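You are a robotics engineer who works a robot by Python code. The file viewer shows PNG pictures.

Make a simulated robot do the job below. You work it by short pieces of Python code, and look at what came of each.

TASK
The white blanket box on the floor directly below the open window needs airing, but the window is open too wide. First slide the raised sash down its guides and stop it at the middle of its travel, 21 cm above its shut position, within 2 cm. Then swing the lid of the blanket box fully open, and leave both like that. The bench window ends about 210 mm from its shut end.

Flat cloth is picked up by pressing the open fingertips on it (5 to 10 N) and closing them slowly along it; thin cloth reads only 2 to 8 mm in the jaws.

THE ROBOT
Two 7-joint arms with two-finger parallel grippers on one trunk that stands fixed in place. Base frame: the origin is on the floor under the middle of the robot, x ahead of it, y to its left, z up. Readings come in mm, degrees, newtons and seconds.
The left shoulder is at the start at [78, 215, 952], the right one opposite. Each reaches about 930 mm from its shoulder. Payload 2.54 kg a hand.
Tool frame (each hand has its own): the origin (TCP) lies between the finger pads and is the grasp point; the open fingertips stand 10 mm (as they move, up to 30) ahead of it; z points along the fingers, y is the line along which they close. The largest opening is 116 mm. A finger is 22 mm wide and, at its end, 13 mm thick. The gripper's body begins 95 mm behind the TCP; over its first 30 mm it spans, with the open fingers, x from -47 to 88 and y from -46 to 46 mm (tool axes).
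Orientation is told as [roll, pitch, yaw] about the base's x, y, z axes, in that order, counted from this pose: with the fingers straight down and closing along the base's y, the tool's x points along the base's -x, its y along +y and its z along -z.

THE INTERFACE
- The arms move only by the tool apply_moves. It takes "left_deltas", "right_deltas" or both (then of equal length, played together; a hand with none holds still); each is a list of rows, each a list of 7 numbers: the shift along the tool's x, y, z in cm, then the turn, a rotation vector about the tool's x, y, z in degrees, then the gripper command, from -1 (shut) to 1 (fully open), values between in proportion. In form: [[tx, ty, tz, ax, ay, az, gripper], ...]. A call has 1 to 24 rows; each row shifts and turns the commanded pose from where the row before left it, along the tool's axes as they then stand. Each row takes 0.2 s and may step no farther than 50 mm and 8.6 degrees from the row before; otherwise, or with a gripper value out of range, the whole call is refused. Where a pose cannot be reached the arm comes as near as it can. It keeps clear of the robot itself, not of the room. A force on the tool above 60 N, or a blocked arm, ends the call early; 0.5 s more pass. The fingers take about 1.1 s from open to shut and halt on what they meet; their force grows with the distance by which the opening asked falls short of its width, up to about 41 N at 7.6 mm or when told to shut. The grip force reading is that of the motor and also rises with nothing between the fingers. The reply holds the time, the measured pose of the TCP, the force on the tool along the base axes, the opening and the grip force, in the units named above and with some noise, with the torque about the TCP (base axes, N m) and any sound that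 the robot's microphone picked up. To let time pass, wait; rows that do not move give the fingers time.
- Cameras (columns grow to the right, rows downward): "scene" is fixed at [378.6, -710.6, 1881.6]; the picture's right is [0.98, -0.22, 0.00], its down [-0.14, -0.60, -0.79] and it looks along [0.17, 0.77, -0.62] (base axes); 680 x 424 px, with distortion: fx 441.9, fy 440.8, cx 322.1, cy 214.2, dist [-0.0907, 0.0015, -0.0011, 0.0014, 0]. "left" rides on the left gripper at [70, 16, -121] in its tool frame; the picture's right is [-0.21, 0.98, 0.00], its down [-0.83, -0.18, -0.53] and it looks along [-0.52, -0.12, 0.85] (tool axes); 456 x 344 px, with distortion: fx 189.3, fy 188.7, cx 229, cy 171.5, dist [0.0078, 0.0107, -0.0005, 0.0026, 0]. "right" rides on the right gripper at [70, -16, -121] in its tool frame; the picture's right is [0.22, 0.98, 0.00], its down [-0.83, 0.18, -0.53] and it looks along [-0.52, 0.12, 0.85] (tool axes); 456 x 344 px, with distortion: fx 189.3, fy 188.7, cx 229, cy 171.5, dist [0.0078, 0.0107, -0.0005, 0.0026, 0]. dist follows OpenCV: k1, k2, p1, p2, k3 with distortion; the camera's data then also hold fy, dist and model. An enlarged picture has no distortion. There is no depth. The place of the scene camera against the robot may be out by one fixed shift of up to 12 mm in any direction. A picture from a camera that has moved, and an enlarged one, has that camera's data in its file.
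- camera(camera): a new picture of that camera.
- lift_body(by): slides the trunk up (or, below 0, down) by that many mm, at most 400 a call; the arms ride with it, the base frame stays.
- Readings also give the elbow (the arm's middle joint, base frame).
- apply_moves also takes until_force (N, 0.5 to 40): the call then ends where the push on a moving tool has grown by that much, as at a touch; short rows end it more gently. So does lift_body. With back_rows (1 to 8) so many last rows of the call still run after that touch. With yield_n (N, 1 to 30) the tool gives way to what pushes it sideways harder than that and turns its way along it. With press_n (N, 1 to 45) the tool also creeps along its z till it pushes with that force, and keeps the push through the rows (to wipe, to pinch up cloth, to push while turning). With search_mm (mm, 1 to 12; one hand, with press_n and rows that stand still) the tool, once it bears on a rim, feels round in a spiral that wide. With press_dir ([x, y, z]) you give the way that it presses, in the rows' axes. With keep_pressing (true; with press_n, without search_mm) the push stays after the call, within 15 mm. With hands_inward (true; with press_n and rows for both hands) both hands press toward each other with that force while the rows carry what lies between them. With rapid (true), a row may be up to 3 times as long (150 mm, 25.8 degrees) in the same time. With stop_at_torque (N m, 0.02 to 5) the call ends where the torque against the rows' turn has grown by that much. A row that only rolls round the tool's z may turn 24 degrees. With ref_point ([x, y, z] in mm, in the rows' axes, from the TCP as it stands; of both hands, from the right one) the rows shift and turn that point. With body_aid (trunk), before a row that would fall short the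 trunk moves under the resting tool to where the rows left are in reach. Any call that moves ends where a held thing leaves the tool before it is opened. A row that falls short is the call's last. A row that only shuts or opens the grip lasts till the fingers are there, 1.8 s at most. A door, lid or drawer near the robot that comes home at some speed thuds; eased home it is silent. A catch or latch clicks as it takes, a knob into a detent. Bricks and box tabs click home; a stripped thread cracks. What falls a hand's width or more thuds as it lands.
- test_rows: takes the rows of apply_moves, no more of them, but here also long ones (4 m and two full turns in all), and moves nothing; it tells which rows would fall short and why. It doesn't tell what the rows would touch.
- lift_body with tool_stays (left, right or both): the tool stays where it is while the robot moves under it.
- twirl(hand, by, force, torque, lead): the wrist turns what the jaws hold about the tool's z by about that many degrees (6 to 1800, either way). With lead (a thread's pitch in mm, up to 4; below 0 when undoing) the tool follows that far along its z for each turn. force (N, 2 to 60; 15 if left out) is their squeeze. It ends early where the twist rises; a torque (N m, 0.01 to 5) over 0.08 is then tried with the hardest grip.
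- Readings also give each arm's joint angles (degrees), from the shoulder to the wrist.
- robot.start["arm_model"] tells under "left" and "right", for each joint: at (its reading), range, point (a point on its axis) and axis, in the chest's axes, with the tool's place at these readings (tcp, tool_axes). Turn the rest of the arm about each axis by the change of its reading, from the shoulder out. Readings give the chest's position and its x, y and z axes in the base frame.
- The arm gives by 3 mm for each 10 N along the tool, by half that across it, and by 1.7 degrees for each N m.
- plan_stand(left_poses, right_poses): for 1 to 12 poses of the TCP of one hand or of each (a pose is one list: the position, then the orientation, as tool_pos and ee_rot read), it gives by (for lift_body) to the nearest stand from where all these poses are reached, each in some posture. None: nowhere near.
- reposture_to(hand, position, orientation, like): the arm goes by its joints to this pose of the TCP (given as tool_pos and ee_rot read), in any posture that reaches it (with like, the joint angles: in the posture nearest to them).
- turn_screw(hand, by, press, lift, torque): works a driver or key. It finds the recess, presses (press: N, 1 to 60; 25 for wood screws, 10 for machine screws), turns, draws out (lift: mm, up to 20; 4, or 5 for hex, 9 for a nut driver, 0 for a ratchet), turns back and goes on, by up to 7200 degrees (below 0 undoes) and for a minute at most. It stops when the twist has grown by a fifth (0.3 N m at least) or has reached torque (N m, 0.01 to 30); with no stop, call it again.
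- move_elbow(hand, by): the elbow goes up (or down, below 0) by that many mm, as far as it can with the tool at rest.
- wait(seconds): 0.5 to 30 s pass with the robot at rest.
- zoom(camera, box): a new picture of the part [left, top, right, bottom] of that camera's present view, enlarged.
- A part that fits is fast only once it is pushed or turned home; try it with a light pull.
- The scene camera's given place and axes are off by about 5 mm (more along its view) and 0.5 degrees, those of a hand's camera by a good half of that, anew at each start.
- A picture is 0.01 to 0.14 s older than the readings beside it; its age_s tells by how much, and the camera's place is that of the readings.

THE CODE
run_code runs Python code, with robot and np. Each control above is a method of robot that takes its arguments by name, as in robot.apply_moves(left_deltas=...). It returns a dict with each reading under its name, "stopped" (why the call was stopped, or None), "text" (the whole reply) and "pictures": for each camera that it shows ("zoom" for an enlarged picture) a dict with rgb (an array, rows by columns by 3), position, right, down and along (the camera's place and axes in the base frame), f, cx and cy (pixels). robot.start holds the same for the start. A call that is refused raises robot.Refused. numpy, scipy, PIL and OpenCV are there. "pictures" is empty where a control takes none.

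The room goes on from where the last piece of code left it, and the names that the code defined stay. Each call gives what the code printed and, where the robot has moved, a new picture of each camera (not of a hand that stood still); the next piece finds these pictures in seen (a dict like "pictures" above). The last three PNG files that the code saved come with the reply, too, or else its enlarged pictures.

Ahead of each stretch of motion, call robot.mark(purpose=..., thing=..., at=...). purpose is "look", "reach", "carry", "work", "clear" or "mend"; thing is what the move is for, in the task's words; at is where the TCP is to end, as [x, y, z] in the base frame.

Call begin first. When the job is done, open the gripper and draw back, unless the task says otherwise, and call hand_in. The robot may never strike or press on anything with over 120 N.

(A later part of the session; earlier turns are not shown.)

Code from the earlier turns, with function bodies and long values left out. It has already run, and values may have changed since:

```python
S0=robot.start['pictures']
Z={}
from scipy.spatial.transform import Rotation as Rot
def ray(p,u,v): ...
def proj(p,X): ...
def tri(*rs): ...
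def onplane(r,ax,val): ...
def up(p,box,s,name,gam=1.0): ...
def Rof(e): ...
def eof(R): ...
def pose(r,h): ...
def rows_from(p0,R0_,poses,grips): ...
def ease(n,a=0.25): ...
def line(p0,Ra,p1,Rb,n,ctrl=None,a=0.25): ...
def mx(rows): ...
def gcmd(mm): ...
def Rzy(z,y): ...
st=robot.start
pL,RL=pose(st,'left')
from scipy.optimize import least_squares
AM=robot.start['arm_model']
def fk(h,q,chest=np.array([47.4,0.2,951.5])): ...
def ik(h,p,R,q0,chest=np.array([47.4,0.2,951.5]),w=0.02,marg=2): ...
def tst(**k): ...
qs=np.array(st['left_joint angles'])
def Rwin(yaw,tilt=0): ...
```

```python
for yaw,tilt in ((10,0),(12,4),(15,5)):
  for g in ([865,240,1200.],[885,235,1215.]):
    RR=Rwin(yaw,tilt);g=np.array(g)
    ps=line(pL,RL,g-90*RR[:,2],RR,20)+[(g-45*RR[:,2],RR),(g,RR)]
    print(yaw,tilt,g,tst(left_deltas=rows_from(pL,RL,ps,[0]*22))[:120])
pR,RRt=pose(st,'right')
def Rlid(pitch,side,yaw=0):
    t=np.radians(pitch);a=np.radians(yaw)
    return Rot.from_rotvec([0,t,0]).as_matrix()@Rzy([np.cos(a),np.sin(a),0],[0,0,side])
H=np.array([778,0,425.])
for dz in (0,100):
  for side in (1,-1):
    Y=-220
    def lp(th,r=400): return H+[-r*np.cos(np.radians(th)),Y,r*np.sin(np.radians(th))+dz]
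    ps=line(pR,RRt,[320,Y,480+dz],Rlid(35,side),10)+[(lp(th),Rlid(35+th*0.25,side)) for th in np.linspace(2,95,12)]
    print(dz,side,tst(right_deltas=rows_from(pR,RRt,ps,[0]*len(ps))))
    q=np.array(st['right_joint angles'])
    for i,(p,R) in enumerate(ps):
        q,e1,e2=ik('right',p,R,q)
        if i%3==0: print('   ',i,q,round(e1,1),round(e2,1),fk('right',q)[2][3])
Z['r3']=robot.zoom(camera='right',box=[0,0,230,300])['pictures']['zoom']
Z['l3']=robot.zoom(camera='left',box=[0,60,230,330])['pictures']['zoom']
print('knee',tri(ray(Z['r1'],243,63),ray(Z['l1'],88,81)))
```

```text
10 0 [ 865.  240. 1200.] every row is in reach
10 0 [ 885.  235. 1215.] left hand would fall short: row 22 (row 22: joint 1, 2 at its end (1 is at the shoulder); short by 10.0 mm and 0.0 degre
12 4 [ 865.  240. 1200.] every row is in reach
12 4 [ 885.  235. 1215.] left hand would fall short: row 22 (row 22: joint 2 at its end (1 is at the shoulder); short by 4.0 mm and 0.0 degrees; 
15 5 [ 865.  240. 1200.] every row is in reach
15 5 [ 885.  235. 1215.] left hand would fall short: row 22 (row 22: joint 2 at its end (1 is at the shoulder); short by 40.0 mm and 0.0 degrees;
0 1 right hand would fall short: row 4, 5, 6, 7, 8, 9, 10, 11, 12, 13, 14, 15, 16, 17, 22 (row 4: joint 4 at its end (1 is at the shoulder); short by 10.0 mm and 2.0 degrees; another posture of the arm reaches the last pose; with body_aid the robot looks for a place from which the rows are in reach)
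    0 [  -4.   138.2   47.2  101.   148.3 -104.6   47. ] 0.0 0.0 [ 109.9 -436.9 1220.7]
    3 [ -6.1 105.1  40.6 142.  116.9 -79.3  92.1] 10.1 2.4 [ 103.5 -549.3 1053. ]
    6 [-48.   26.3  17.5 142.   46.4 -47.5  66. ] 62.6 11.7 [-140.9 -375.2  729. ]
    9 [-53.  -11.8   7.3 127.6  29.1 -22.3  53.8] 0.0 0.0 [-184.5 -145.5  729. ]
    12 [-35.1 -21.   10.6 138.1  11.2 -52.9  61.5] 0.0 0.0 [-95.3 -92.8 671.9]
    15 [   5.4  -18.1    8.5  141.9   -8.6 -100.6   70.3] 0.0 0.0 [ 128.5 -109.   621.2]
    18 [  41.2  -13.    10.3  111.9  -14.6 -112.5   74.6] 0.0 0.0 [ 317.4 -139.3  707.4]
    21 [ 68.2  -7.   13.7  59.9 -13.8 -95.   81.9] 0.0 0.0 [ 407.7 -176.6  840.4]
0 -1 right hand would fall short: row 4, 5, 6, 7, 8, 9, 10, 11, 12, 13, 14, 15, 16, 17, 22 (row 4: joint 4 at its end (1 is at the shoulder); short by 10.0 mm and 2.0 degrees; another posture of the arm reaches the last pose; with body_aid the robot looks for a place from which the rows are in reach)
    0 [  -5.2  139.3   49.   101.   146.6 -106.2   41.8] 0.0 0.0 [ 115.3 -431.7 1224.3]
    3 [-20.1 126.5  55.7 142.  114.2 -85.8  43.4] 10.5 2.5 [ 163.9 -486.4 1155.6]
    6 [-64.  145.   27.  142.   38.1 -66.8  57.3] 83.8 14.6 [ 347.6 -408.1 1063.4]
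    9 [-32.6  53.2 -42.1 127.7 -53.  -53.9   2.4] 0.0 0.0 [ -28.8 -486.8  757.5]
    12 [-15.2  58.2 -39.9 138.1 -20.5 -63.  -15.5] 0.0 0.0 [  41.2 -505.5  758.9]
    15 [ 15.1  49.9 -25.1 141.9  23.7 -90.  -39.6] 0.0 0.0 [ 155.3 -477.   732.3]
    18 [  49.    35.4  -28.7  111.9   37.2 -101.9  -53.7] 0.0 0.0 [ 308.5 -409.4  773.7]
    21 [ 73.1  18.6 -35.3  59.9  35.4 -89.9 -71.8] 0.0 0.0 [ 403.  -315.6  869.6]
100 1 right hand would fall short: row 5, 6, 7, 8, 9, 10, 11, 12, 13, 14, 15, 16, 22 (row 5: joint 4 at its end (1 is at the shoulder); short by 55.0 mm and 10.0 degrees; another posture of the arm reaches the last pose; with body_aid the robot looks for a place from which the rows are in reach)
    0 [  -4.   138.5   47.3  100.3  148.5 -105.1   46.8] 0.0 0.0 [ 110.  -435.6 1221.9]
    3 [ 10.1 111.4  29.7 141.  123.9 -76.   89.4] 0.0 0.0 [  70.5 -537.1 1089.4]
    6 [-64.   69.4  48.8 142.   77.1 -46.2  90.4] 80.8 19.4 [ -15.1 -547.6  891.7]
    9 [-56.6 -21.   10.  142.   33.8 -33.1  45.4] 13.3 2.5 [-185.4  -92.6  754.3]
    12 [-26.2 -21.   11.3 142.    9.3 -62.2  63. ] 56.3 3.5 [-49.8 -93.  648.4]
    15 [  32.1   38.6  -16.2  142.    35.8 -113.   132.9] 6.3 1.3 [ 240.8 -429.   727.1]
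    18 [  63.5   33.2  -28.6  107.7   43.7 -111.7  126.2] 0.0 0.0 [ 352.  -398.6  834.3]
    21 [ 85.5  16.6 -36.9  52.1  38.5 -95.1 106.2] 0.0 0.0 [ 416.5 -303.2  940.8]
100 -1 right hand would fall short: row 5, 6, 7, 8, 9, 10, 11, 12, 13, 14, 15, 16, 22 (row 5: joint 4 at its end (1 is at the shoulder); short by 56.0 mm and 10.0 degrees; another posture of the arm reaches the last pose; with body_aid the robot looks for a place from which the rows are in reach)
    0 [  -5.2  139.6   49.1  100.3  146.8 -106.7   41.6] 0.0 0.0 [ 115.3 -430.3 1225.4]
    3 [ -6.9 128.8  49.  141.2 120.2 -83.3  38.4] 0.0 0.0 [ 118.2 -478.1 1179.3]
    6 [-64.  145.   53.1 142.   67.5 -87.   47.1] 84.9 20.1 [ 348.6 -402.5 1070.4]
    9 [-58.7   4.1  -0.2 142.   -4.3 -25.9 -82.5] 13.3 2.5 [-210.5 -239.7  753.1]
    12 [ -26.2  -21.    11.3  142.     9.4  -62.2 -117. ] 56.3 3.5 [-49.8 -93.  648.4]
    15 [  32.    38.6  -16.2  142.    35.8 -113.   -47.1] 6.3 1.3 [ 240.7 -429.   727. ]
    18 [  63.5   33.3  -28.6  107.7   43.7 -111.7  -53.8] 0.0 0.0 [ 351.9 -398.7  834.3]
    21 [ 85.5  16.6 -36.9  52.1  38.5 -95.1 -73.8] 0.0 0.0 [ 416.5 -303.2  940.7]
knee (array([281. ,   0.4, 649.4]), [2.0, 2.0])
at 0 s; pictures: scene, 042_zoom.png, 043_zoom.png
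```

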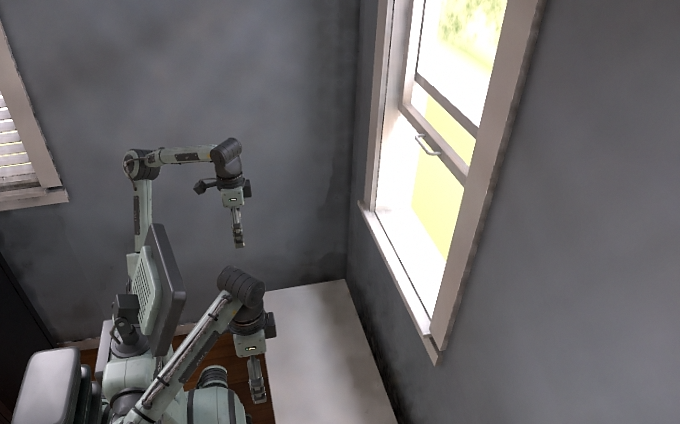

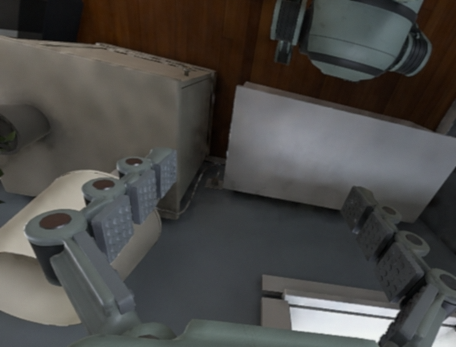

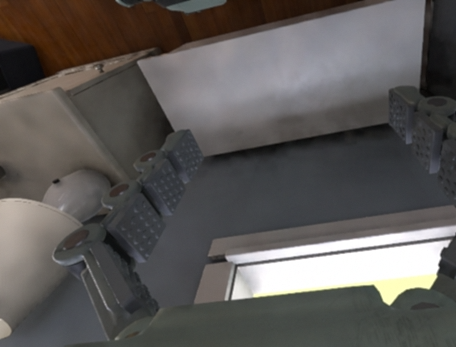

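```python
print('dresser top front corner',tri(ray(Z['r3'],178,84),ray(Z['l3'],66,88)))
print('dresser bottom front corner',onplane(ray(Z['r3'],215,72),2,0))
for z in (950,1000,1050): print('shade',z,onplane(ray(Z['r3'],161,225),2,z),onplane(ray(Z['r3'],85,171),2,z),onplane(ray(Z['l3'],15,198),2,z),onplane(ray(Z['l3'],80,228),2,z))
for h,Y in (('right',-250),('left',450),('left',550)):
 p0,Ra=pose(st,h)
 for dz in (-100,):
  for side in (1,-1):
    def lp(th,r=400): return H+[-r*np.cos(np.radians(th)),Y,r*np.sin(np.radians(th))+dz]
    ps=line(p0,Ra,[330,Y,480+dz],Rlid(35,side),12,ctrl=[600,Y,750],a=0.01)+[(lp(th),Rlid(35+th*0.15,side)) for th in np.linspace(2,95,12)]
    print(h,Y,dz,side,tst(**{h+'_deltas':rows_from(p0,Ra,ps,[0]*len(ps))}))
    q=np.array(st[h+'_joint angles'])
    for i,(p,R) in enumerate(ps):
        q,e1,e2=ik(h,p,R,q)
        if i%3==2: print('   ',i,q,round(e1,1),round(e2,1),fk(h,q)[2][3]-[0,0,dz])
```

```text
dresser top front corner (array([ 385.9, -441.1,  584. ]), [7.5, 7.5])
dresser bottom front corner [ 394.2 -449.7    0. ]
shade 950 [ 563.5 -351.6  950. ] [ 481.8 -458.8  950. ] [ 475.  -286.1  950. ] [ 565.1 -230.4  950. ]
shade 1000 [ 517.  -331.4 1000. ] [ 449.1 -420.5 1000. ] [ 443.2 -199.1 1000. ] [ 518.1 -152.8 1000. ]
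shade 1050 [ 470.5 -311.2 1050. ] [ 416.3 -382.3 1050. ] [ 411.4 -112.2 1050. ] [ 471.2  -75.2 1050. ]
right -250 -100 1 right hand would fall short: row 9, 10, 11, 12, 13, 14, 15, 16, 17, 18, 19, 20, 21, 24 (row 9: joint 1, 7 at its end (1 is at the shoulder); short by 34.0 mm and 4.0 degrees; another posture of the arm reaches the last pose; with body_aid the robot looks for a place from which the rows are in reach)
    2 [-11.  127.5  34.  118.7 128.9 -72.7  64. ] 0.0 0.0 [ 136.  -485.8 1266.1]
    5 [-25.1 115.3  17.7 135.7  79.  -42.8 107.6] 0.0 0.0 [ 160.6 -528.6 1183.8]
    8 [-64.  104.7  16.1 136.1   1.3 -38.3 170. ] 25.2 4.8 [ 170.6 -551.9 1075.5]
    11 [-44.4  16.   -6.6 107.1 -49.2 -12.1 153.3] 0.0 0.0 [-144.2 -309.   796.7]
    14 [-34.3  33.9 -16.2 120.  -24.9 -35.6 145.4] 0.0 0.0 [ -72.1 -405.5  798.2]
    17 [ -9.8  45.1 -16.5 133.8   7.3 -66.  134. ] 0.0 0.0 [  53.5 -458.5  800.6]
    20 [ 27.4  36.7 -21.7 114.5  25.1 -82.9 121.5] 0.0 0.0 [ 225.  -417.8  806.7]
    23 [ 54.7  22.1 -27.9  70.9  26.8 -75.2 107.3] 0.0 0.0 [ 355.2 -337.7  876.4]
right -250 -100 -1 right hand would fall short: row 9, 10, 11, 12, 13, 14, 15, 16, 17, 18, 24 (row 9: joint 1, 2 at its end (1 is at the shoulder); short by 36.0 mm and 4.0 degrees; another posture of the arm reaches the last pose; with body_aid the robot looks for a place from which the rows are in reach)
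    2 [-18.2 135.3  43.8 119.2 120.1 -82.1  32.4] 0.0 0.0 [ 171.8 -451.2 1292.6]
    5 [-38.  135.2  32.3 137.3  71.2 -62.4  45.3] 0.0 0.0 [ 248.5 -453.7 1242.6]
    8 [-64.  145.    9.8 138.6   7.5 -61.6  72.2] 25.7 5.6 [ 345.5 -412.8 1160.3]
    11 [-22.2  50.7 -51.  107.1 -61.4 -47.8  19.4] 0.0 0.0 [   0.7 -475.6  830.1]
    14 [-11.8  58.1 -50.6 120.  -36.  -51.1   2.4] 0.0 0.0 [  49.3 -503.8  855.1]
    17 [ 10.6  65.2 -44.4 133.8   5.4 -63.3 -19.9] 0.0 0.0 [ 120.8 -526.7  897.4]
    20 [ 39.9  51.3 -42.1 114.5  32.8 -74.3 -42.9] 0.0 0.0 [ 236.1 -479.4  884.9]
    23 [ 61.5  30.3 -45.7  70.9  38.5 -69.5 -63.4] 0.0 0.0 [ 356.  -379.   916.2]
left 450 -100 1 left hand would fall short: row 9, 10, 11, 12, 13, 14, 15, 16, 17, 18, 19, 23, 24 (row 9: joint 5 at its end (1 is at the shoulder); short by 40.0 mm and 5.0 degrees; another posture of the arm reaches the last pose; with body_aid the robot looks for a place from which the rows are in reach)
    2 [ -12.5  122.7   36.7  118.3  -66.8   88.5 -157.6] 0.0 0.0 [ 136.2  503.4 1242.2]
    5 [  -7.9  103.3    2.6  132.4 -113.4   67.5 -170. ] 0.0 0.0 [ 108.4  555.6 1129.1]
    8 [  28.4   94.7  -70.3  125.7 -162.    39.9 -170. ] 9.6 6.0 [  78.6  565.5 1063.5]
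    11 [ -64.   101.9    0.4  109.2 -162.    18.3 -170. ] 72.5 37.6 [ 150.9  557.7 1065.1]
    14 [ -64.   106.9    6.8  110.9 -162.    24.2 -170. ] 41.3 27.7 [ 179.4  549.4 1079.1]
    17 [ -29.   113.1  -14.9  118.1 -162.    22.  -170. ] 17.1 11.0 [ 158.6  539.1 1158.2]
    20 [ -40.1  129.5   -0.3  101.3 -154.5    8.8 -165.6] 0.0 0.0 [ 236.3  485.1 1208.9]
    23 [ -64.   145.    10.8   61.8 -162.   -14.2 -143.8] 14.0 7.0 [ 345.6  412.9 1160.4]
left 450 -100 -1 every row is in reach
    2 [  -5.   115.2   28.   114.7  -57.6   82.9 -124.9] 0.0 0.0 [ 108.7  527.8 1206.9]
    5 [ -16.5   70.2   29.6  123.1  -99.8   80.5 -114.4] 0.0 0.0 [ 63.1 547.8 941.7]
    8 [ -34.4   37.3   29.8  118.4 -120.7   54.4 -122.2] 0.0 0.0 [-62.4 435.  817. ]
    11 [ -37.3    9.5   29.9   94.1  -92.7   29.6 -166.1] 0.0 0.0 [-116.9  283.1  767.8]
    14 [ -29.8    9.3   33.4  106.4 -122.8   42.1 -135.1] 0.0 0.0 [-78.8 282.4 745. ]
    17 [ -13.1   19.7   32.6  118.9 -139.3   69.2 -107.6] 0.0 0.0 [ 19.9 343.3 730.3]
    20 [  20.1   29.6   15.9  101.3 -146.6   83.4  -97.9] 0.0 0.0 [199.  392.9 774.9]
    23 [  55.5   24.6    0.3   55.3 -155.2   73.2 -104.6] 0.0 0.0 [351.  361.2 888. ]
left 550 -100 1 left hand would fall short: row 5, 6, 7, 8, 9, 10, 11, 12, 13, 14, 15, 16, 17, 18, 19, 20, 24 (row 5: joint 7 at its end (1 is at the shoulder); short by 56.0 mm and 6.0 degrees; another posture of the arm reaches the last pose; with body_aid the robot looks for a place from which the rows are in reach)
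    2 [  -9.9  116.4   34.1  116.3  -70.9   92.5 -163.2] 0.0 0.0 [ 122.1  523.7 1211.8]
    5 [  -7.7  137.2  -23.   125.4 -102.2   25.2 -170. ] 0.0 0.0 [ 129.3  458.9 1298.1]
    8 [  25.7  100.7  -71.   114.3 -162.    22.5 -170. ] 7.4 4.9 [  63.3  562.6 1095.9]
    11 [ -64.    99.    -2.    94.4 -162.     4.3 -170. ] 59.4 37.3 [ 134.6  561.  1057.2]
    14 [ -58.3  104.3   -2.5   95.5 -162.     6.3 -170. ] 37.9 28.0 [ 161.   554.5 1079.6]
    17 [ -23.6  113.8  -25.7  103.7 -162.     4.1 -170. ] 18.0 12.4 [ 147.3  538.9 1166.5]
    20 [ -40.3  125.7   -6.3   87.6 -158.6   -5.8 -165.8] 0.0 0.0 [ 223.6  500.6 1193. ]
    23 [ -64.   145.     2.    53.4 -162.   -22.  -140.9] 30.5 3.5 [ 344.2  415.3 1159.4]
left 550 -100 -1 left hand would fall short: row 13 (row 13: joint 7 at its end (1 is at the shoulder); short by 62.0 mm and 0.0 degrees; another posture of the arm reaches the last pose; with body_aid the robot looks for a place from which the rows are in reach)
    2 [  -2.7  109.2   26.8  111.2  -61.4   88.8 -129.5] 0.0 0.0 [ 101.   542.7 1174.2]
    5 [ -15.3   64.7   35.8  113.   -99.2   87.1 -128.4] 0.0 0.0 [ 56.4 536.5 913. ]
    8 [ -26.9   35.6   39.3  104.3 -110.8   63.4 -140.2] 0.0 0.0 [-34.4 429.  797.2]
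    11 [ -29.4   15.2   40.9   81.4  -90.    42.  -170. ] 1.9 1.1 [-73.5 319.6 752.9]
    14 [ -29.9   24.2   35.3   92.7 -104.7   39.7 -142.5] 0.0 0.0 [-65.4 369.1 770.8]
    17 [ -20.    38.    35.1  104.7 -121.5   57.6 -109.6] 0.0 0.0 [  0.9 439.7 793.4]
    20 [  17.6   49.3   10.7   87.6 -127.2   69.9  -99.4] 0.0 0.0 [164.3 482.9 842.6]
    23 [  66.8   34.2  -10.6   32.7 -140.    63.7 -115.8] 0.0 0.0 [353.2 408.6 954.7]
at 0 s; pictures: scene
```

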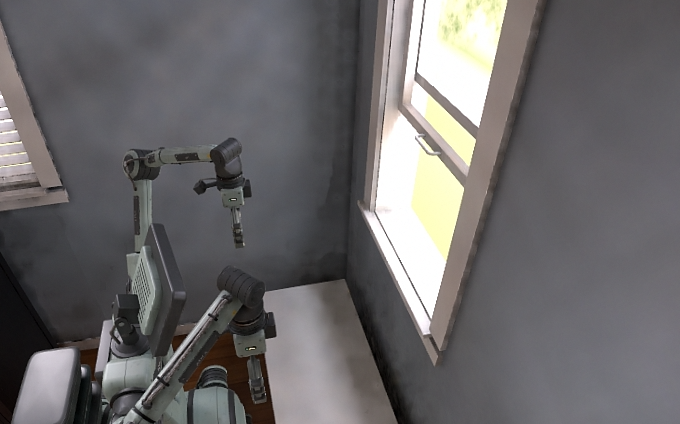

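```python
for yaw,tilt in ((16,0),(18,0),(20,0),(22,0),(18,5),(20,5)):
  for g in ([855,240,1200.],[872,235,1205.]):
    RR=Rwin(yaw,tilt);g=np.array(g)
    ps=line(pL,RL,g-90*RR[:,2],RR,10,a=0.01)+[(g-s*RR[:,2],RR) for s in (60,30,0)]+[(g-[0,0,s],RR) for s in np.linspace(25,205,8)]+[(g-[0,0,205]-s*RR[:,2],RR) for s in (40,80,120)]
    print(yaw,tilt,g,tst(left_deltas=rows_from(pL,RL,ps,[0]*24))[:140])
```

```text
16 0 [ 855.  240. 1200.] left hand would fall short: row 20, 21, 22, 23, 24 (row 20: joint 1, 5 at its end (1 is at the shoulder); short by 27.0 mm and 1.0 degrees; 
16 0 [ 872.  235. 1205.] left hand would fall short: row 20, 21, 22, 23, 24 (row 20: joint 1, 5 at its end (1 is at the shoulder); short by 27.0 mm and 1.0 degrees; 
18 0 [ 855.  240. 1200.] every row is in reach
18 0 [ 872.  235. 1205.] every row is in reach
20 0 [ 855.  240. 1200.] every row is in reach
20 0 [ 872.  235. 1205.] every row is in reach
22 0 [ 855.  240. 1200.] every row is in reach
22 0 [ 872.  235. 1205.] every row is in reach
18 5 [ 855.  240. 1200.] every row is in reach
18 5 [ 872.  235. 1205.] every row is in reach
20 5 [ 855.  240. 1200.] every row is in reach
20 5 [ 872.  235. 1205.] every row is in reach
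at 0 s; pictures: scene
```

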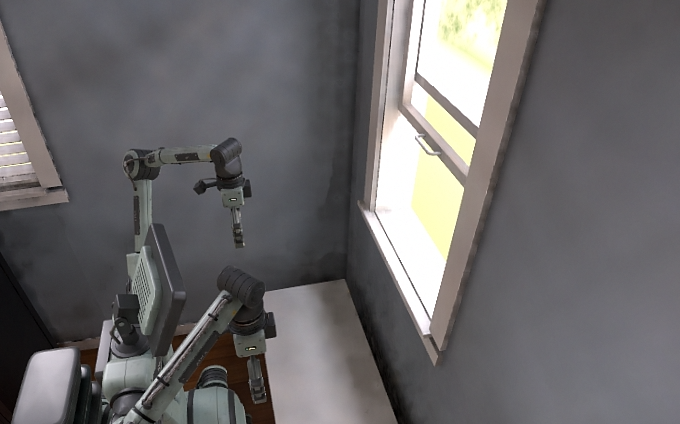

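```python
RW=Rwin(20,0)
pre=np.array([860,240,1300.])-90*RW[:,2]
robot.mark(purpose='reach',thing='handle of the window sash',at=[float(v) for v in pre])
r=robot.lift_body(by=100);print(r['text'])
P1={k:robot.camera(camera=k)['pictures'][k] for k in ('left','right')}
p,R=pose(r,'left')
ps=line(p,R,pre,RW,20)
rows=rows_from(p,R,ps,np.linspace(1,gcmd(50),20))
t=tst(left_deltas=rows);print(t,mx(rows))
if 'every row' in t:
    r=robot.apply_moves(left_deltas=rows);print(r['text'])
```

```text
time: 1.8
left_tool_pos: [356.3, 215.1, 1225.1]
left_ee_rot: [0.0, 0.0, 0.0]
left_force: [0.0, -0.3, 0.2]
left_ft_torque: [0.0, 0.04, 0.03]
left_opening: 116.3
left_gripper_force: 0.1
left_joint angles: [-4.6, 141.8, 47.4, 95.5, -30.2, 108.7, -137.9]
left_elbow: [117.4, 419.2, 1333.5]
right_tool_pos: [355.3, -215.3, 1224.6]
right_ee_rot: [0.1, 0.0, 0.0]
right_force: [-0.7, -0.4, -0.1]
right_ft_torque: [0.01, 0.02, 0.01]
right_opening: 116.1
right_gripper_force: 0.0
right_joint angles: [-5.5, 141.1, 48.8, 95.5, 149.2, -109.2, 43.0]
right_elbow: [120.9, -423.0, 1330.9]
trunk travel left (down, up): [-289.0, 0.0]
chest position: [48.0, 0.5, 1052.0]
chest axes: [[1.0, 0.0, -0.0002], [0.0, 1.0, 0.0], [0.0002, 0.0, 1.0]]
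every row is in reach (np.float64(26.837071573650984), np.float64(6.825467482834017))
time: 6.0
left_tool_pos: [774.9, 271.6, 1301.0]
left_ee_rot: [-90.2, 0.1, 69.9]
left_force: [-0.1, 0.3, 0.2]
left_ft_torque: [0.01, -0.01, -0.02]
left_opening: 49.3
left_gripper_force: 0.1
left_joint angles: [-31.9, 136.4, 38.8, 79.9, -36.3, 3.6, -105.6]
left_elbow: [229.8, 449.5, 1264.5]
right_tool_pos: [355.1, -215.3, 1225.0]
right_ee_rot: [0.0, -0.1, 0.0]
right_force: [-0.6, 0.6, 0.5]
right_ft_torque: [0.0, -0.05, 0.0]
right_opening: 116.1
right_gripper_force: 0.1
right_joint angles: [-5.5, 141.2, 48.8, 95.5, 149.2, -109.3, 43.0]
right_elbow: [120.9, -423.0, 1330.9]
left joints allow a turn about the tool's z of: [100.0, -360.0]
trunk travel left (down, up): [-289.0, 0.0]
chest position: [47.9, 0.5, 1052.0]
chest axes: [[1.0, 0.0, -0.0001], [0.0, 1.0, 0.0001], [0.0001, -0.0001, 1.0]]
at 6 s; pictures: scene, right, left
```

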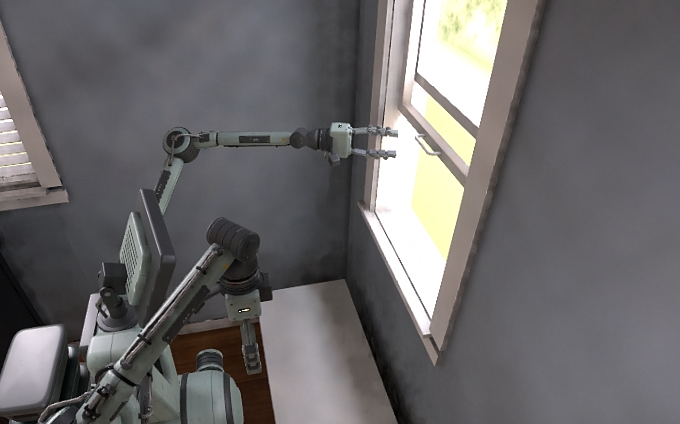

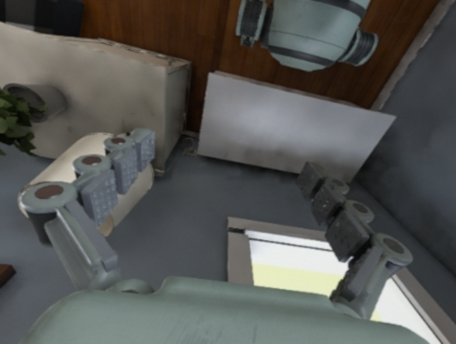

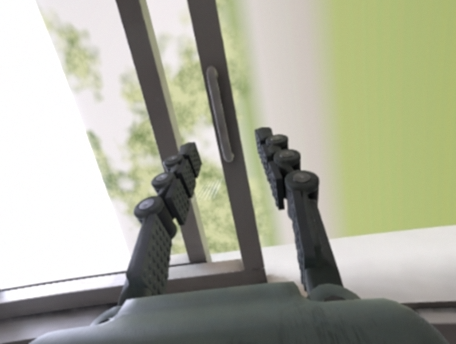

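```python
P2=dict(seen)
Z['l4']=robot.zoom(camera='left',box=[150,50,310,180])['pictures']['zoom']
Z['l5']=robot.zoom(camera='left',box=[180,210,320,310])['pictures']['zoom']
Z['s8']=robot.zoom(camera='scene',box=[320,105,450,185])['pictures']['zoom']
```

```text
at 6 s; pictures: 071_zoom.png, 072_zoom.png, 073_zoom.png
```

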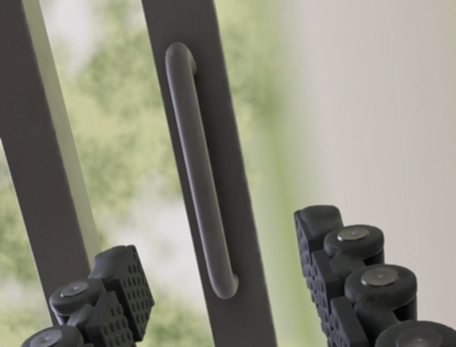

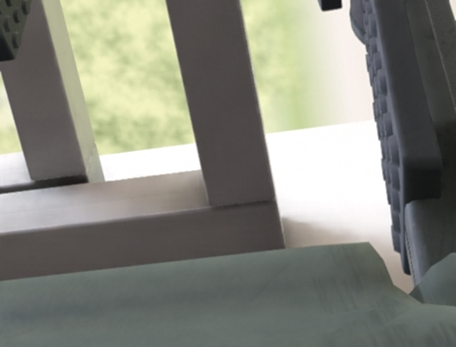

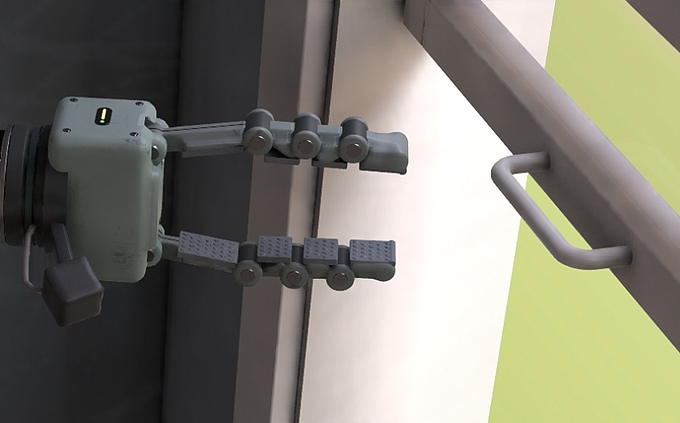

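```python
print('bar right',tri(ray(Z['l4'],178,53),ray(Z['s8'],566,260)))
print('bar left',tri(ray(Z['l4'],225,289),ray(Z['s8'],495,167)))
print('sash bottom-left corner',tri(ray(Z['l5'],285,247),ray(Z['s8'],405,21)))
print('rail/stile joint bottom',tri(ray(Z['l5'],276,201),ray(Z['s8'],421,42)))
print('rail/stile joint top',tri(ray(Z['l5'],210,207),ray(Z['s1'],241,108)))
print('meeting rail bottom-left',tri(ray(Z['l5'],87,176),ray(Z['s1'],280,37)))
p,R=pose(r,'left')
for d in (10,15,20,25):
    print(d,[proj(Z['s8'],p+R@[sx,sy,d]) for sx in (11,-11) for sy in (24.6,-24.6)],[proj(Z['l4'],p+R@[11,sy,d]) for sy in (24.6,-24.6)])
for x in (885,890,895): print(x,onplane(ray(Z['l4'],214,0),0,x),onplane(ray(Z['l4'],276,345),0,x),onplane(ray(Z['l4'],142,0),0,x),onplane(ray(Z['s8'],547,160),0,x),onplane(ray(Z['s8'],628,255),0,x))
Z['r4']=robot.zoom(camera='right',box=[210,200,350,300])['pictures']['zoom']
```

```text
bar right (array([ 857.7,  179. , 1310. ]), [1.2, 1.2])
bar left (array([ 860.5,  276.4, 1310.3]), [0.7, 0.7])
sash bottom-left corner (array([ 891.7,  484.9, 1294.3]), [2.5, 2.5])
rail/stile joint bottom (array([ 890.9,  457.6, 1293.9]), [1.6, 1.6])
rail/stile joint top (array([ 892. ,  455.4, 1323.6]), [0.6, 0.6])
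meeting rail bottom-left (array([ 926.8,  457.8, 1392.7]), [1.2, 1.2])
10 [array([355.9, 259.7]), array([364.7, 175. ]), array([356.4, 238.7]), array([365. , 154.6])] [array([306.6, 246.3]), array([136.7, 280.2])]
15 [array([365.6, 260.3]), array([374.6, 175.5]), array([366. , 239.3]), array([374.8, 155.1])] [array([304.2, 239.2]), array([139.2, 272.4])]
20 [array([375.4, 260.9]), array([384.6, 176.1]), array([375.5, 239.8]), array([384.7, 155.7])] [array([302. , 232.5]), array([141.6, 265. ])]
25 [array([385.1, 261.5]), array([394.6, 176.7]), array([385.1, 240.4]), array([394.5, 156.3])] [array([299.9, 226.2]), array([143.8, 258.1])]
885 [ 885.   152.6 1291.5] [ 885.   311.9 1292.7] [ 885.   145.4 1322.8] [ 885.   268.4 1316.4] [ 885.   169.6 1316. ]
890 [ 890.   150.8 1291.6] [ 890.   313.3 1292.8] [ 890.   143.4 1323.6] [ 890.   278.1 1310.8] [ 890.   178.3 1310.4]
895 [ 895.   148.9 1291.8] [ 895.   314.6 1292.9] [ 895.   141.3 1324.3] [ 895.   287.7 1305.3] [ 895.   187.  1304.8]
at 6 s; pictures: 074_zoom.png
```

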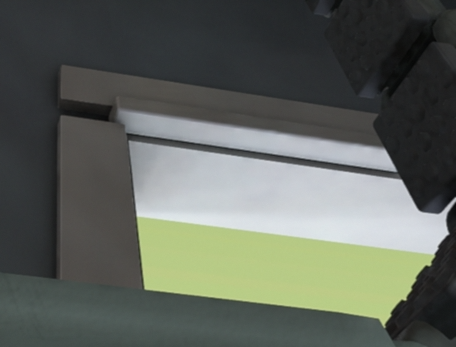

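```python
def tri_xz(*rs):
    rr=[]
    for o,d in rs:
        o=o.copy();d=d.copy();o[1]=0;d[1]=0;rr.append((o,d/np.linalg.norm(d)))
    return tri(*rr)
print('sill outer',tri_xz(ray(Z['r4'],140,217),ray(Z['r4'],432,253),ray(Z['s6'],465,220),ray(Z['s6'],591,422)))
print('sill inner',tri_xz(ray(Z['r4'],131,140),ray(Z['r4'],396,178),ray(Z['s6'],251,249),ray(Z['s6'],338,422)))
print('sill outer L',tri_xz(ray(Z['l2'],105,251),ray(Z['l2'],357,221),ray(Z['s6'],465,220),ray(Z['s6'],591,422)))
print('sill inner L',tri_xz(ray(Z['l2'],84,211),ray(Z['l2'],379,173),ray(Z['s6'],251,249),ray(Z['s6'],338,422)))
bar=np.array([859,228,1309.])
G=bar-13*RW[:,2]
print(G,'tip corner x',(G+RW@[-11,0,30])[0])
ps=line(p,R,G,RW,8,ctrl=G-50*RW[:,2],a=0.4)
rows=rows_from(p,R,ps,[gcmd(50)]*8)
full=ps+[(G-[0,0,s],RW) for s in np.linspace(20,195,10)]+[(G-[0,0,195]-s*RW[:,2],RW) for s in (40,80,120)]
t=tst(left_deltas=rows_from(p,R,full,[0]*len(full)));print(t)
if 'every row' in t:
    robot.mark(purpose='reach',thing='handle of the window sash',at=[float(v) for v in G])
    r=robot.apply_moves(left_deltas=rows);print(r['text'])
    robot.zoom(camera='scene',box=[360,105,470,185]);robot.zoom(camera='left',box=[150,90,310,220])
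```

```text
sill outer (array([993.6,   0. , 880.9]), [1.2, 1.2, 0.5, 0.5])
sill inner (array([854.3,   0. , 879.7]), [0.2, 0.2, 0.9, 0.9])
sill outer L (array([991.4,   0. , 884.5]), [0.9, 0.9, 0.5, 0.5])
sill inner L (array([854.8,   0. , 878.7]), [0.3, 0.3, 0.9, 0.9])
[ 846.8  232.4 1309. ] tip corner x 878.7369961299428
every row is in reach
time: 8.1
left_tool_pos: [845.9, 231.8, 1309.6]
left_ee_rot: [-89.8, 0.0, 70.1]
left_force: [-0.4, -1.0, 0.3]
left_ft_torque: [-0.03, -0.04, -0.04]
left_opening: 49.3
left_gripper_force: 0.2
left_joint angles: [-45.5, 146.2, 49.8, 61.8, -35.9, 8.1, -107.3]
left_elbow: [301.0, 398.7, 1250.2]
right_tool_pos: [354.9, -215.4, 1225.1]
right_ee_rot: [0.0, -0.1, 0.0]
right_force: [0.0, -0.1, -0.2]
right_ft_torque: [-0.01, -0.02, -0.01]
right_opening: 116.1
right_gripper_force: 0.1
right_joint angles: [-5.5, 141.2, 48.8, 95.5, 149.2, -109.3, 43.0]
right_elbow: [120.9, -423.0, 1330.9]
left joints allow a turn about the tool's z of: [90.0, -290.0]
trunk travel left (down, up): [-289.0, 0.0]
chest position: [47.8, 0.4, 1052.0]
chest axes: [[1.0, 0.0, 0.0001], [0.0, 1.0, 0.0001], [-0.0001, -0.0001, 1.0]]
at 8 s; pictures: scene, left, 077_zoom.png, 078_zoom.png
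```

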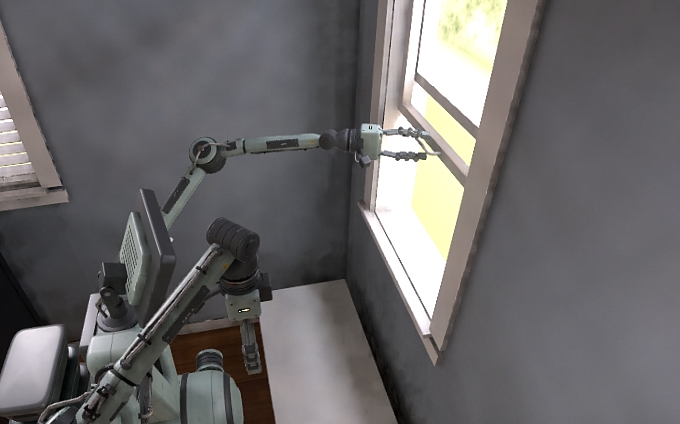

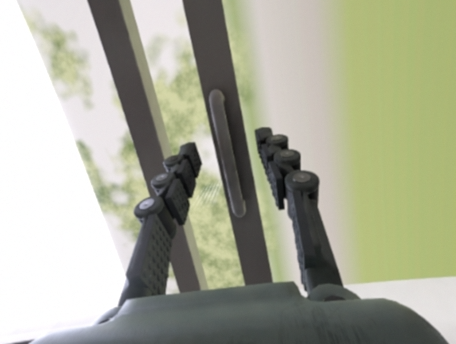

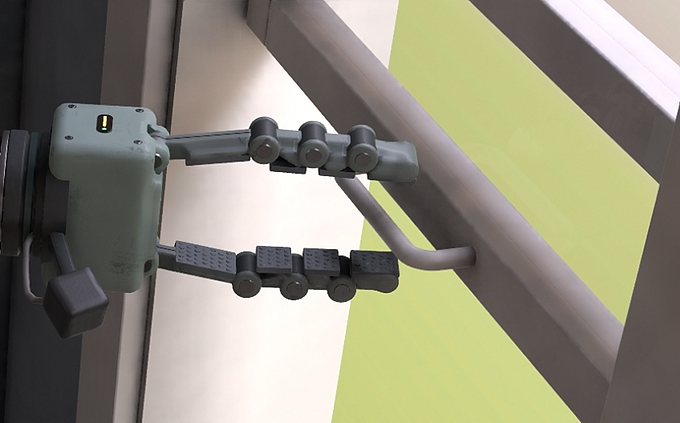

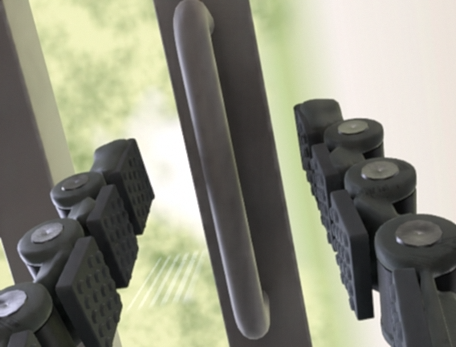

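```python
Z['l6']=robot.zoom(camera='left',box=[150,90,310,220])['pictures']['zoom']
print('bar right',tri(ray(Z['l4'],178,53),ray(Z['s8'],566,260),ray(Z['l6'],191,14)))
print('bar left',tri(ray(Z['l4'],225,289),ray(Z['s8'],495,167),ray(Z['l6'],253,326)))
robot.mark(purpose='reach',thing='handle of the window sash',at=[float(v) for v in G])
r=robot.apply_moves(left_deltas=[[0,0,0,0,0,0,-1]])
def show(r,h):
    print('t',r['time'],'stopped',r['stopped'],*[f"{k}={r[h+'_'+k]}" for k in ('tool_pos','ee_rot','force','ft_torque','opening','gripper_force','joint angles','elbow')],'chest',r['chest position'])
    for k in r:
        if k not in robot.start and 'joints allow' not in k: print('  ',k,r[k])
show(r,'left')
```

```text
bar right (array([ 857.6,  178.4, 1310. ]), [1.1, 1.5, 0.7])
bar left (array([ 860.5,  275.7, 1310.7]), [1.1, 0.8, 1.0])
t 9.0 stopped None tool_pos=[846.0, 232.1, 1309.3] ee_rot=[-89.8, 0.0, 70.1] force=[0.5, 0.2, 0.0] ft_torque=[0.01, -0.02, 0.03] opening=9.6 gripper_force=40.6 joint angles=[-45.5, 146.2, 49.8, 61.8, -35.9, 8.1, -107.3] elbow=[301.0, 398.7, 1250.2] chest [47.9, 0.5, 1052.0]
   left_mean force [0.09, 0.03, 0.06]
   right_mean force [0.1, -0.07, -0.04]
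at 9 s; pictures: scene, left, 080_zoom.png
```

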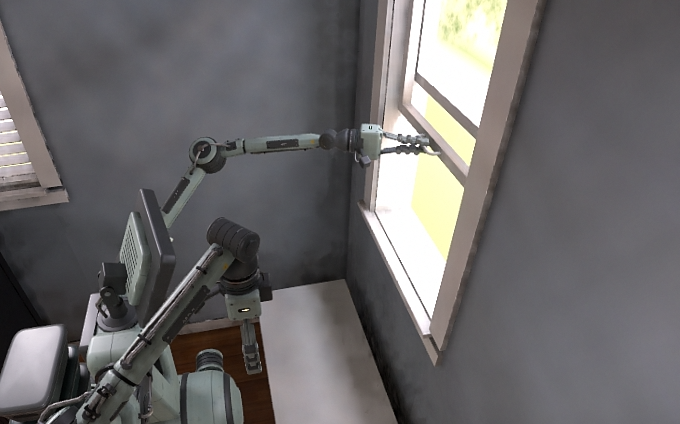

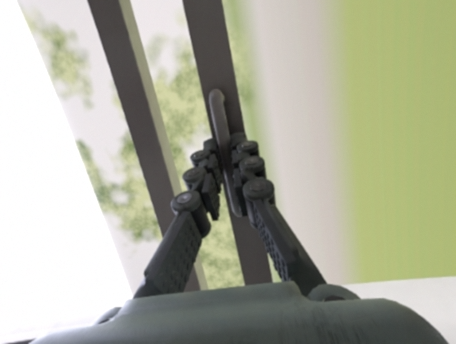

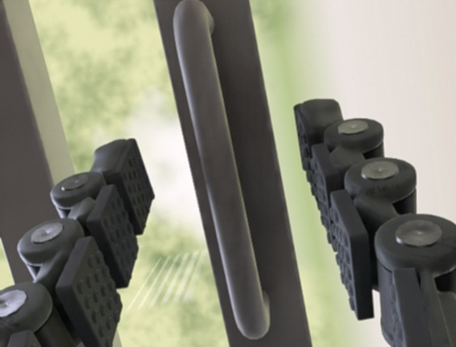

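```python
E=G-[0,0,198]
ps=line(G,RW,E,RW,22)
rows=rows_from(G,RW,ps,[-1]*22)
t=tst(left_deltas=rows);print(t)
if 'every row' in t:
    robot.mark(purpose='work',thing='window sash',at=[float(v) for v in E])
    r=robot.apply_moves(left_deltas=rows);show(r,'left')
    Z['s9']=robot.zoom(camera='scene',box=[350,140,480,240])['pictures']['zoom']
```

```text
every row is in reach
t 13.7 stopped None tool_pos=[847.0, 231.4, 1116.8] ee_rot=[-90.8, -0.1, 70.3] force=[1.5, 0.6, 7.9] ft_torque=[0.03, -0.11, -0.13] opening=9.6 gripper_force=40.9 joint angles=[-58.3, 138.5, 47.8, 78.4, -41.6, -14.9, -110.5] elbow=[318.0, 436.5, 1184.5] chest [45.7, -0.7, 1051.9]
at 14 s; pictures: scene, left, 085_zoom.png
```

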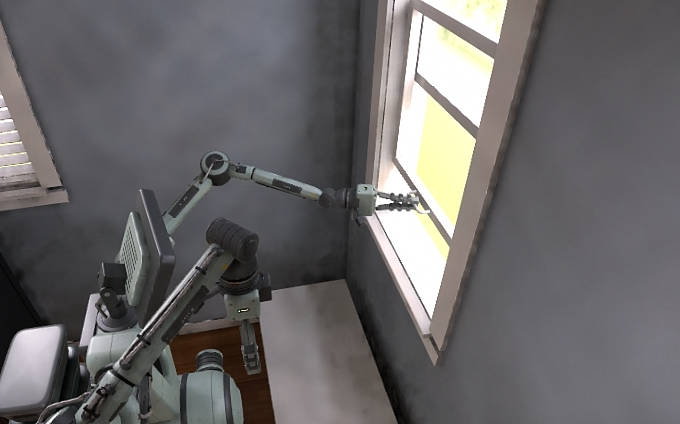

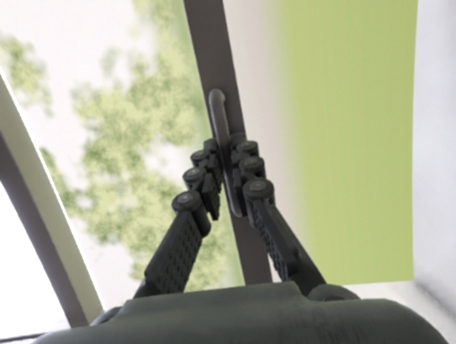

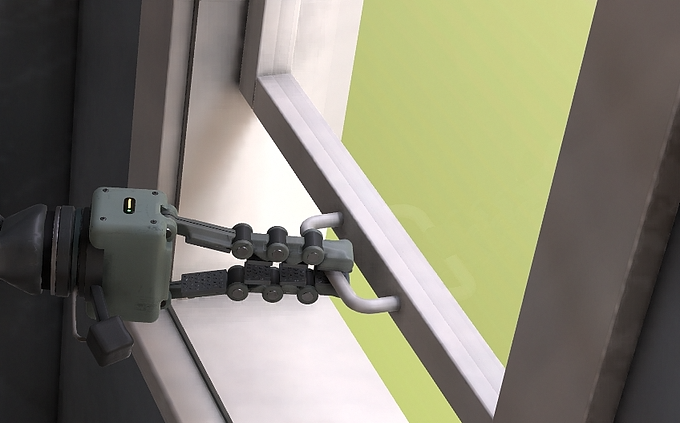

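```python
P3=dict(seen)
Z['l7']=robot.zoom(camera='left',box=[340,230,456,320])['pictures']['zoom']
Z['s10']=robot.zoom(camera='scene',box=[385,0,505,100])['pictures']['zoom']
Z['l8']=robot.zoom(camera='left',box=[0,180,160,344])['pictures']['zoom']
print('sill outer corner',tri(ray(P3['left'],414,281),ray(Z['s6'],465,220)))
print('sash joint',onplane(ray(Z['s9'],253,107),0,891),onplane(ray(Z['s9'],257,76),0,891),onplane(ray(Z['s9'],241,88),0,891))
print('before',onplane(ray(Z['s8'],421,42),0,891),onplane(ray(Z['s1'],241,108),0,891),onplane(ray(Z['s8'],405,21),0,891))
```

```text
sill outer corner (array([987.5, 489.2, 891.1]), [1.5, 1.5])
sash joint [ 891.   459.5 1104.6] [ 891.   458.9 1133.4] [ 891.   487.6 1105.5]
before [ 891.   460.5 1294. ] [ 891.   452.2 1324.7] [ 891.   487.7 1295.2]
at 14 s; pictures: 087_zoom.png, 088_zoom.png, 089_zoom.png
```

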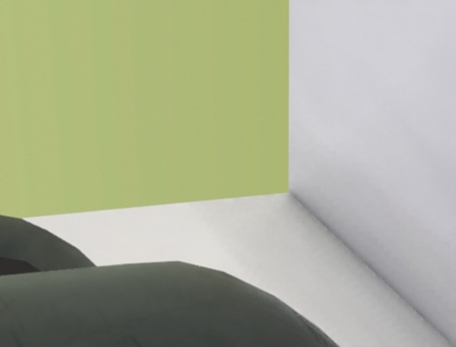

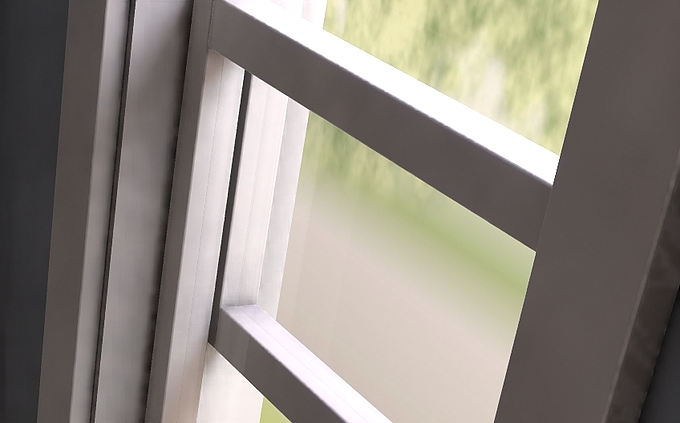

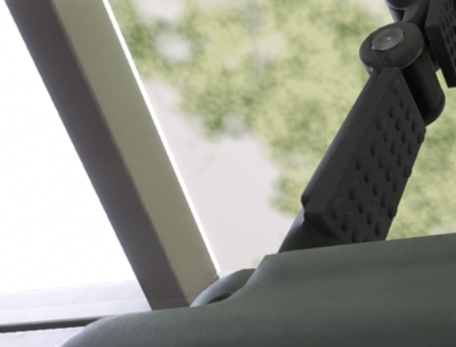

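```python
print('sill outer corner',tri(ray(Z['l7'],289,192),ray(Z['s6'],465,220)))
print('top rail lower edge',onplane(ray(Z['s10'],208,48),0,891),onplane(ray(Z['s10'],535,251),0,891))
print('meeting rail lower edge',onplane(ray(Z['s10'],215,349),1,459),onplane(ray(Z['s10'],220,307),1,459))
print('sill on jamb plane',onplane(ray(Z['s6'],251,249),1,492),onplane(ray(Z['s6'],465,220),1,492))
```

```text
sill outer corner (array([987. , 487.9, 891.8]), [1.7, 1.7])
top rail lower edge [ 891.   455.3 1599.8] [ 891.    41.7 1600.1]
meeting rail lower edge [ 927.1  459.  1389.7] [ 926.6  459.  1421.4]
sill on jamb plane [849.6 492.  891.6] [988.3 492.  890.6]
at 14 s; pictures: none, as the robot has not moved
```

```python
up(S0['right'],(0,110,200,300),4,'a.png');up(S0['left'],(0,160,180,344),4,'b.png');up(P1['left'],(0,140,180,324),4,'c.png')
```

```text
at 14 s; pictures: a.png, b.png, c.png
```

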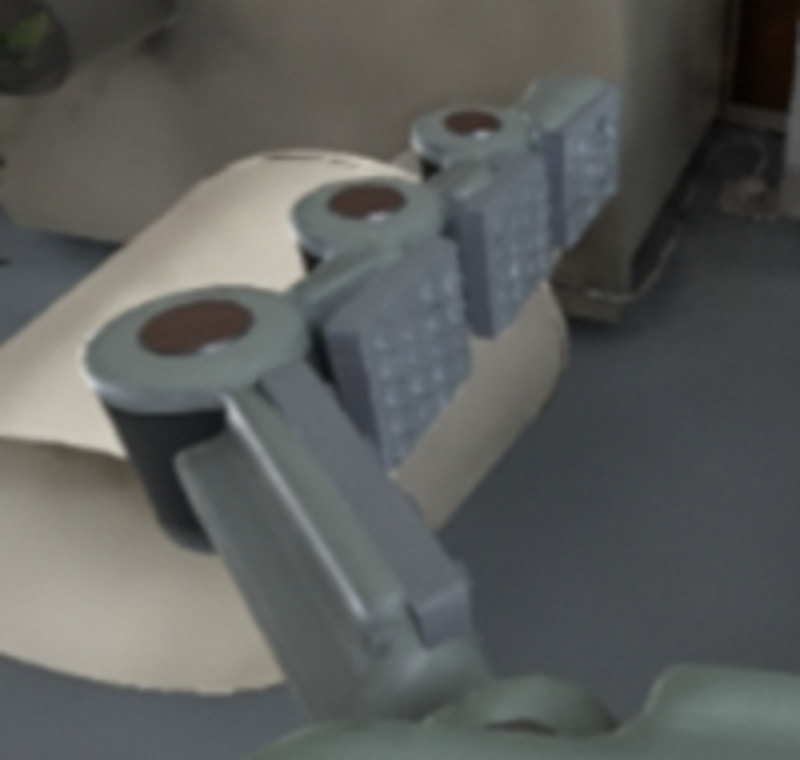

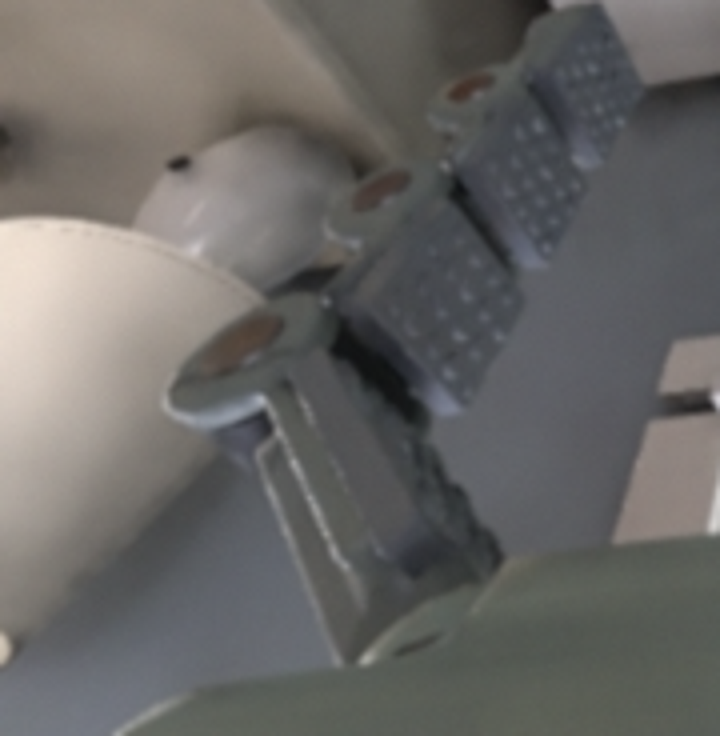

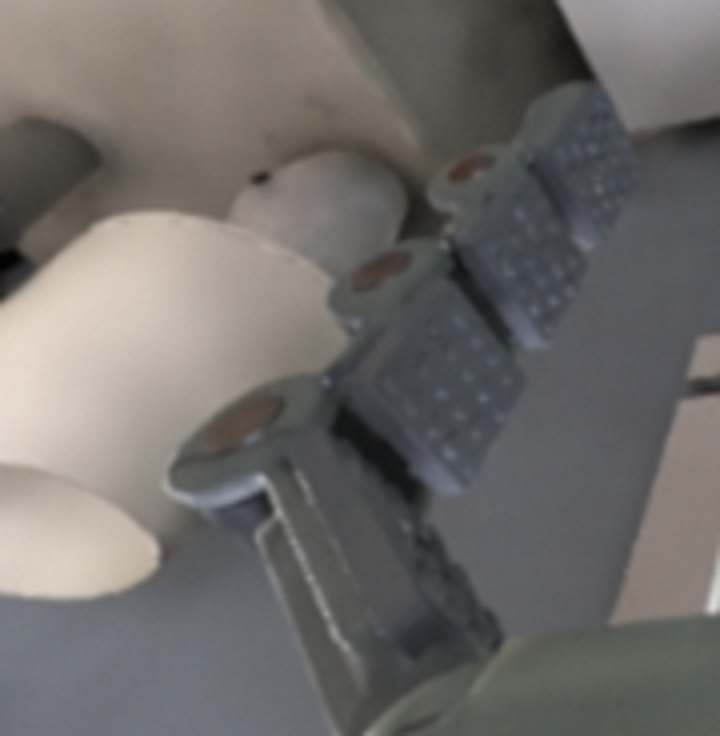

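```python
rs=[ray(S0['right'],u/4,110+v/4) for u,v in ((250,155),(330,151),(400,166),(548,280),(567,340))]+[ray(S0['left'],u/4,160+v/4) for u,v in ((10,219),(100,222),(200,258),(265,297))]+[ray(P1['left'],u/4,140+v/4) for u,v in ((110,217),(200,215),(290,248),(333,282))]
def f(x): return [np.linalg.norm(onplane(r_,2,x[2])[:2]-x[:2])-x[3] for r_ in rs]
s=least_squares(f,[700,-550,830,140]);print('shade bottom',s.x,s.fun)
pR,RRt=pose(r,'right')
H=np.array([776,0,428.]);Y=-230
def lp(th,r=400): return H+[-r*np.cos(np.radians(th)),Y,r*np.sin(np.radians(th))]
ch=np.array(r['chest position'])
for side in (1,-1):
  for yaw in (0,15):
    for c in ([400,-500,800],[480,-450,800],[330,-600,750]):
        ps=line(pR,RRt,[305,Y-yaw,500],Rlid(35,side,yaw),14,ctrl=c,a=0.01)+[(lp(th),Rlid(35+th*0.2,side,yaw)) for th in np.linspace(2,93,10)]
        print(side,yaw,c,tst(right_deltas=rows_from(pR,RRt,ps,[0]*len(ps)))[:200])
```

```text
shade bottom [ 667.6 -518.4  830.6  118.8] [-0.6 -3.7 -3.7 -1.8  0.7  2.2  1.7 -2.6  2.   3.7  2.1  1.3 -1.3]
1 0 [400, -500, 800] right hand would fall short: row 13, 14, 15, 16, 17, 18, 19, 20, 21, 22, 23, 24 (row 13: the arm would meet the robot's body; short by 8.0 mm and 1.0 degrees; another posture of the arm reaches the la
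1 0 [480, -450, 800] right hand would fall short: row 13, 14, 15, 16, 17 (row 13: the arm would meet the robot's body; short by 8.0 mm and 1.0 degrees; another posture of the arm reaches the last pose; with body_aid the r
1 0 [330, -600, 750] right hand would fall short: row 13, 14, 15, 16, 17, 18, 19, 20, 21, 22, 23, 24 (row 13: the arm would meet the robot's body; short by 6.0 mm and 1.0 degrees; another posture of the arm reaches the la
1 15 [400, -500, 800] right hand would fall short: row 14, 15, 16, 17 (row 14: the arm would meet the robot's body; short by 28.0 mm and 3.0 degrees; another posture of the arm reaches the last pose; with body_aid the robo
1 15 [480, -450, 800] right hand would fall short: row 14, 15, 16, 17 (row 14: the arm would meet the robot's body; short by 30.0 mm and 4.0 degrees; another posture of the arm reaches the last pose; with body_aid the robo
1 15 [330, -600, 750] right hand would fall short: row 14, 15, 16, 17 (row 14: the arm would meet the robot's body; short by 25.0 mm and 3.0 degrees; another posture of the arm reaches the last pose; with body_aid the robo
-1 0 [400, -500, 800] right hand would fall short: row 6, 7, 8, 9, 10, 11, 12, 13, 14, 15, 16, 17, 18, 19, 20, 24 (row 6: joint 4 at its end (1 is at the shoulder); short by 46.0 mm and 7.0 degrees; another posture of the 
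-1 0 [480, -450, 800] right hand would fall short: row 7, 8, 9, 10, 11, 12, 13, 14, 15, 16, 17, 18, 19, 24 (row 7: joint 4 at its end (1 is at the shoulder); short by 48.0 mm and 7.0 degrees; another posture of the arm rea
-1 0 [330, -600, 750] right hand would fall short: row 5, 6, 7, 8, 9, 10, 11, 12, 13, 14, 15, 16, 17, 18, 19, 20 (row 5: joint 4, 6 at its end (1 is at the shoulder); short by 14.0 mm and 2.0 degrees; another posture of th
-1 15 [400, -500, 800] right hand would fall short: row 6, 7, 8, 9, 10, 11, 12, 13, 14, 15, 16, 17, 18, 19, 20 (row 6: joint 4 at its end (1 is at the shoulder); short by 46.0 mm and 7.0 degrees; another posture of the arm 
-1 15 [480, -450, 800] right hand would fall short: row 7, 8, 9, 10, 11, 12, 13, 14, 15, 16, 17, 18 (row 7: joint 4 at its end (1 is at the shoulder); short by 53.0 mm and 8.0 degrees; another posture of the arm reaches the
-1 15 [330, -600, 750] right hand would fall short: row 5, 6, 7, 8, 9, 10, 11, 12, 13, 14, 15, 16, 17, 18, 19, 20 (row 5: joint 4 at its end (1 is at the shoulder); short by 8.0 mm and 1.0 degrees; another posture of the ar
at 14 s; pictures: scene
```

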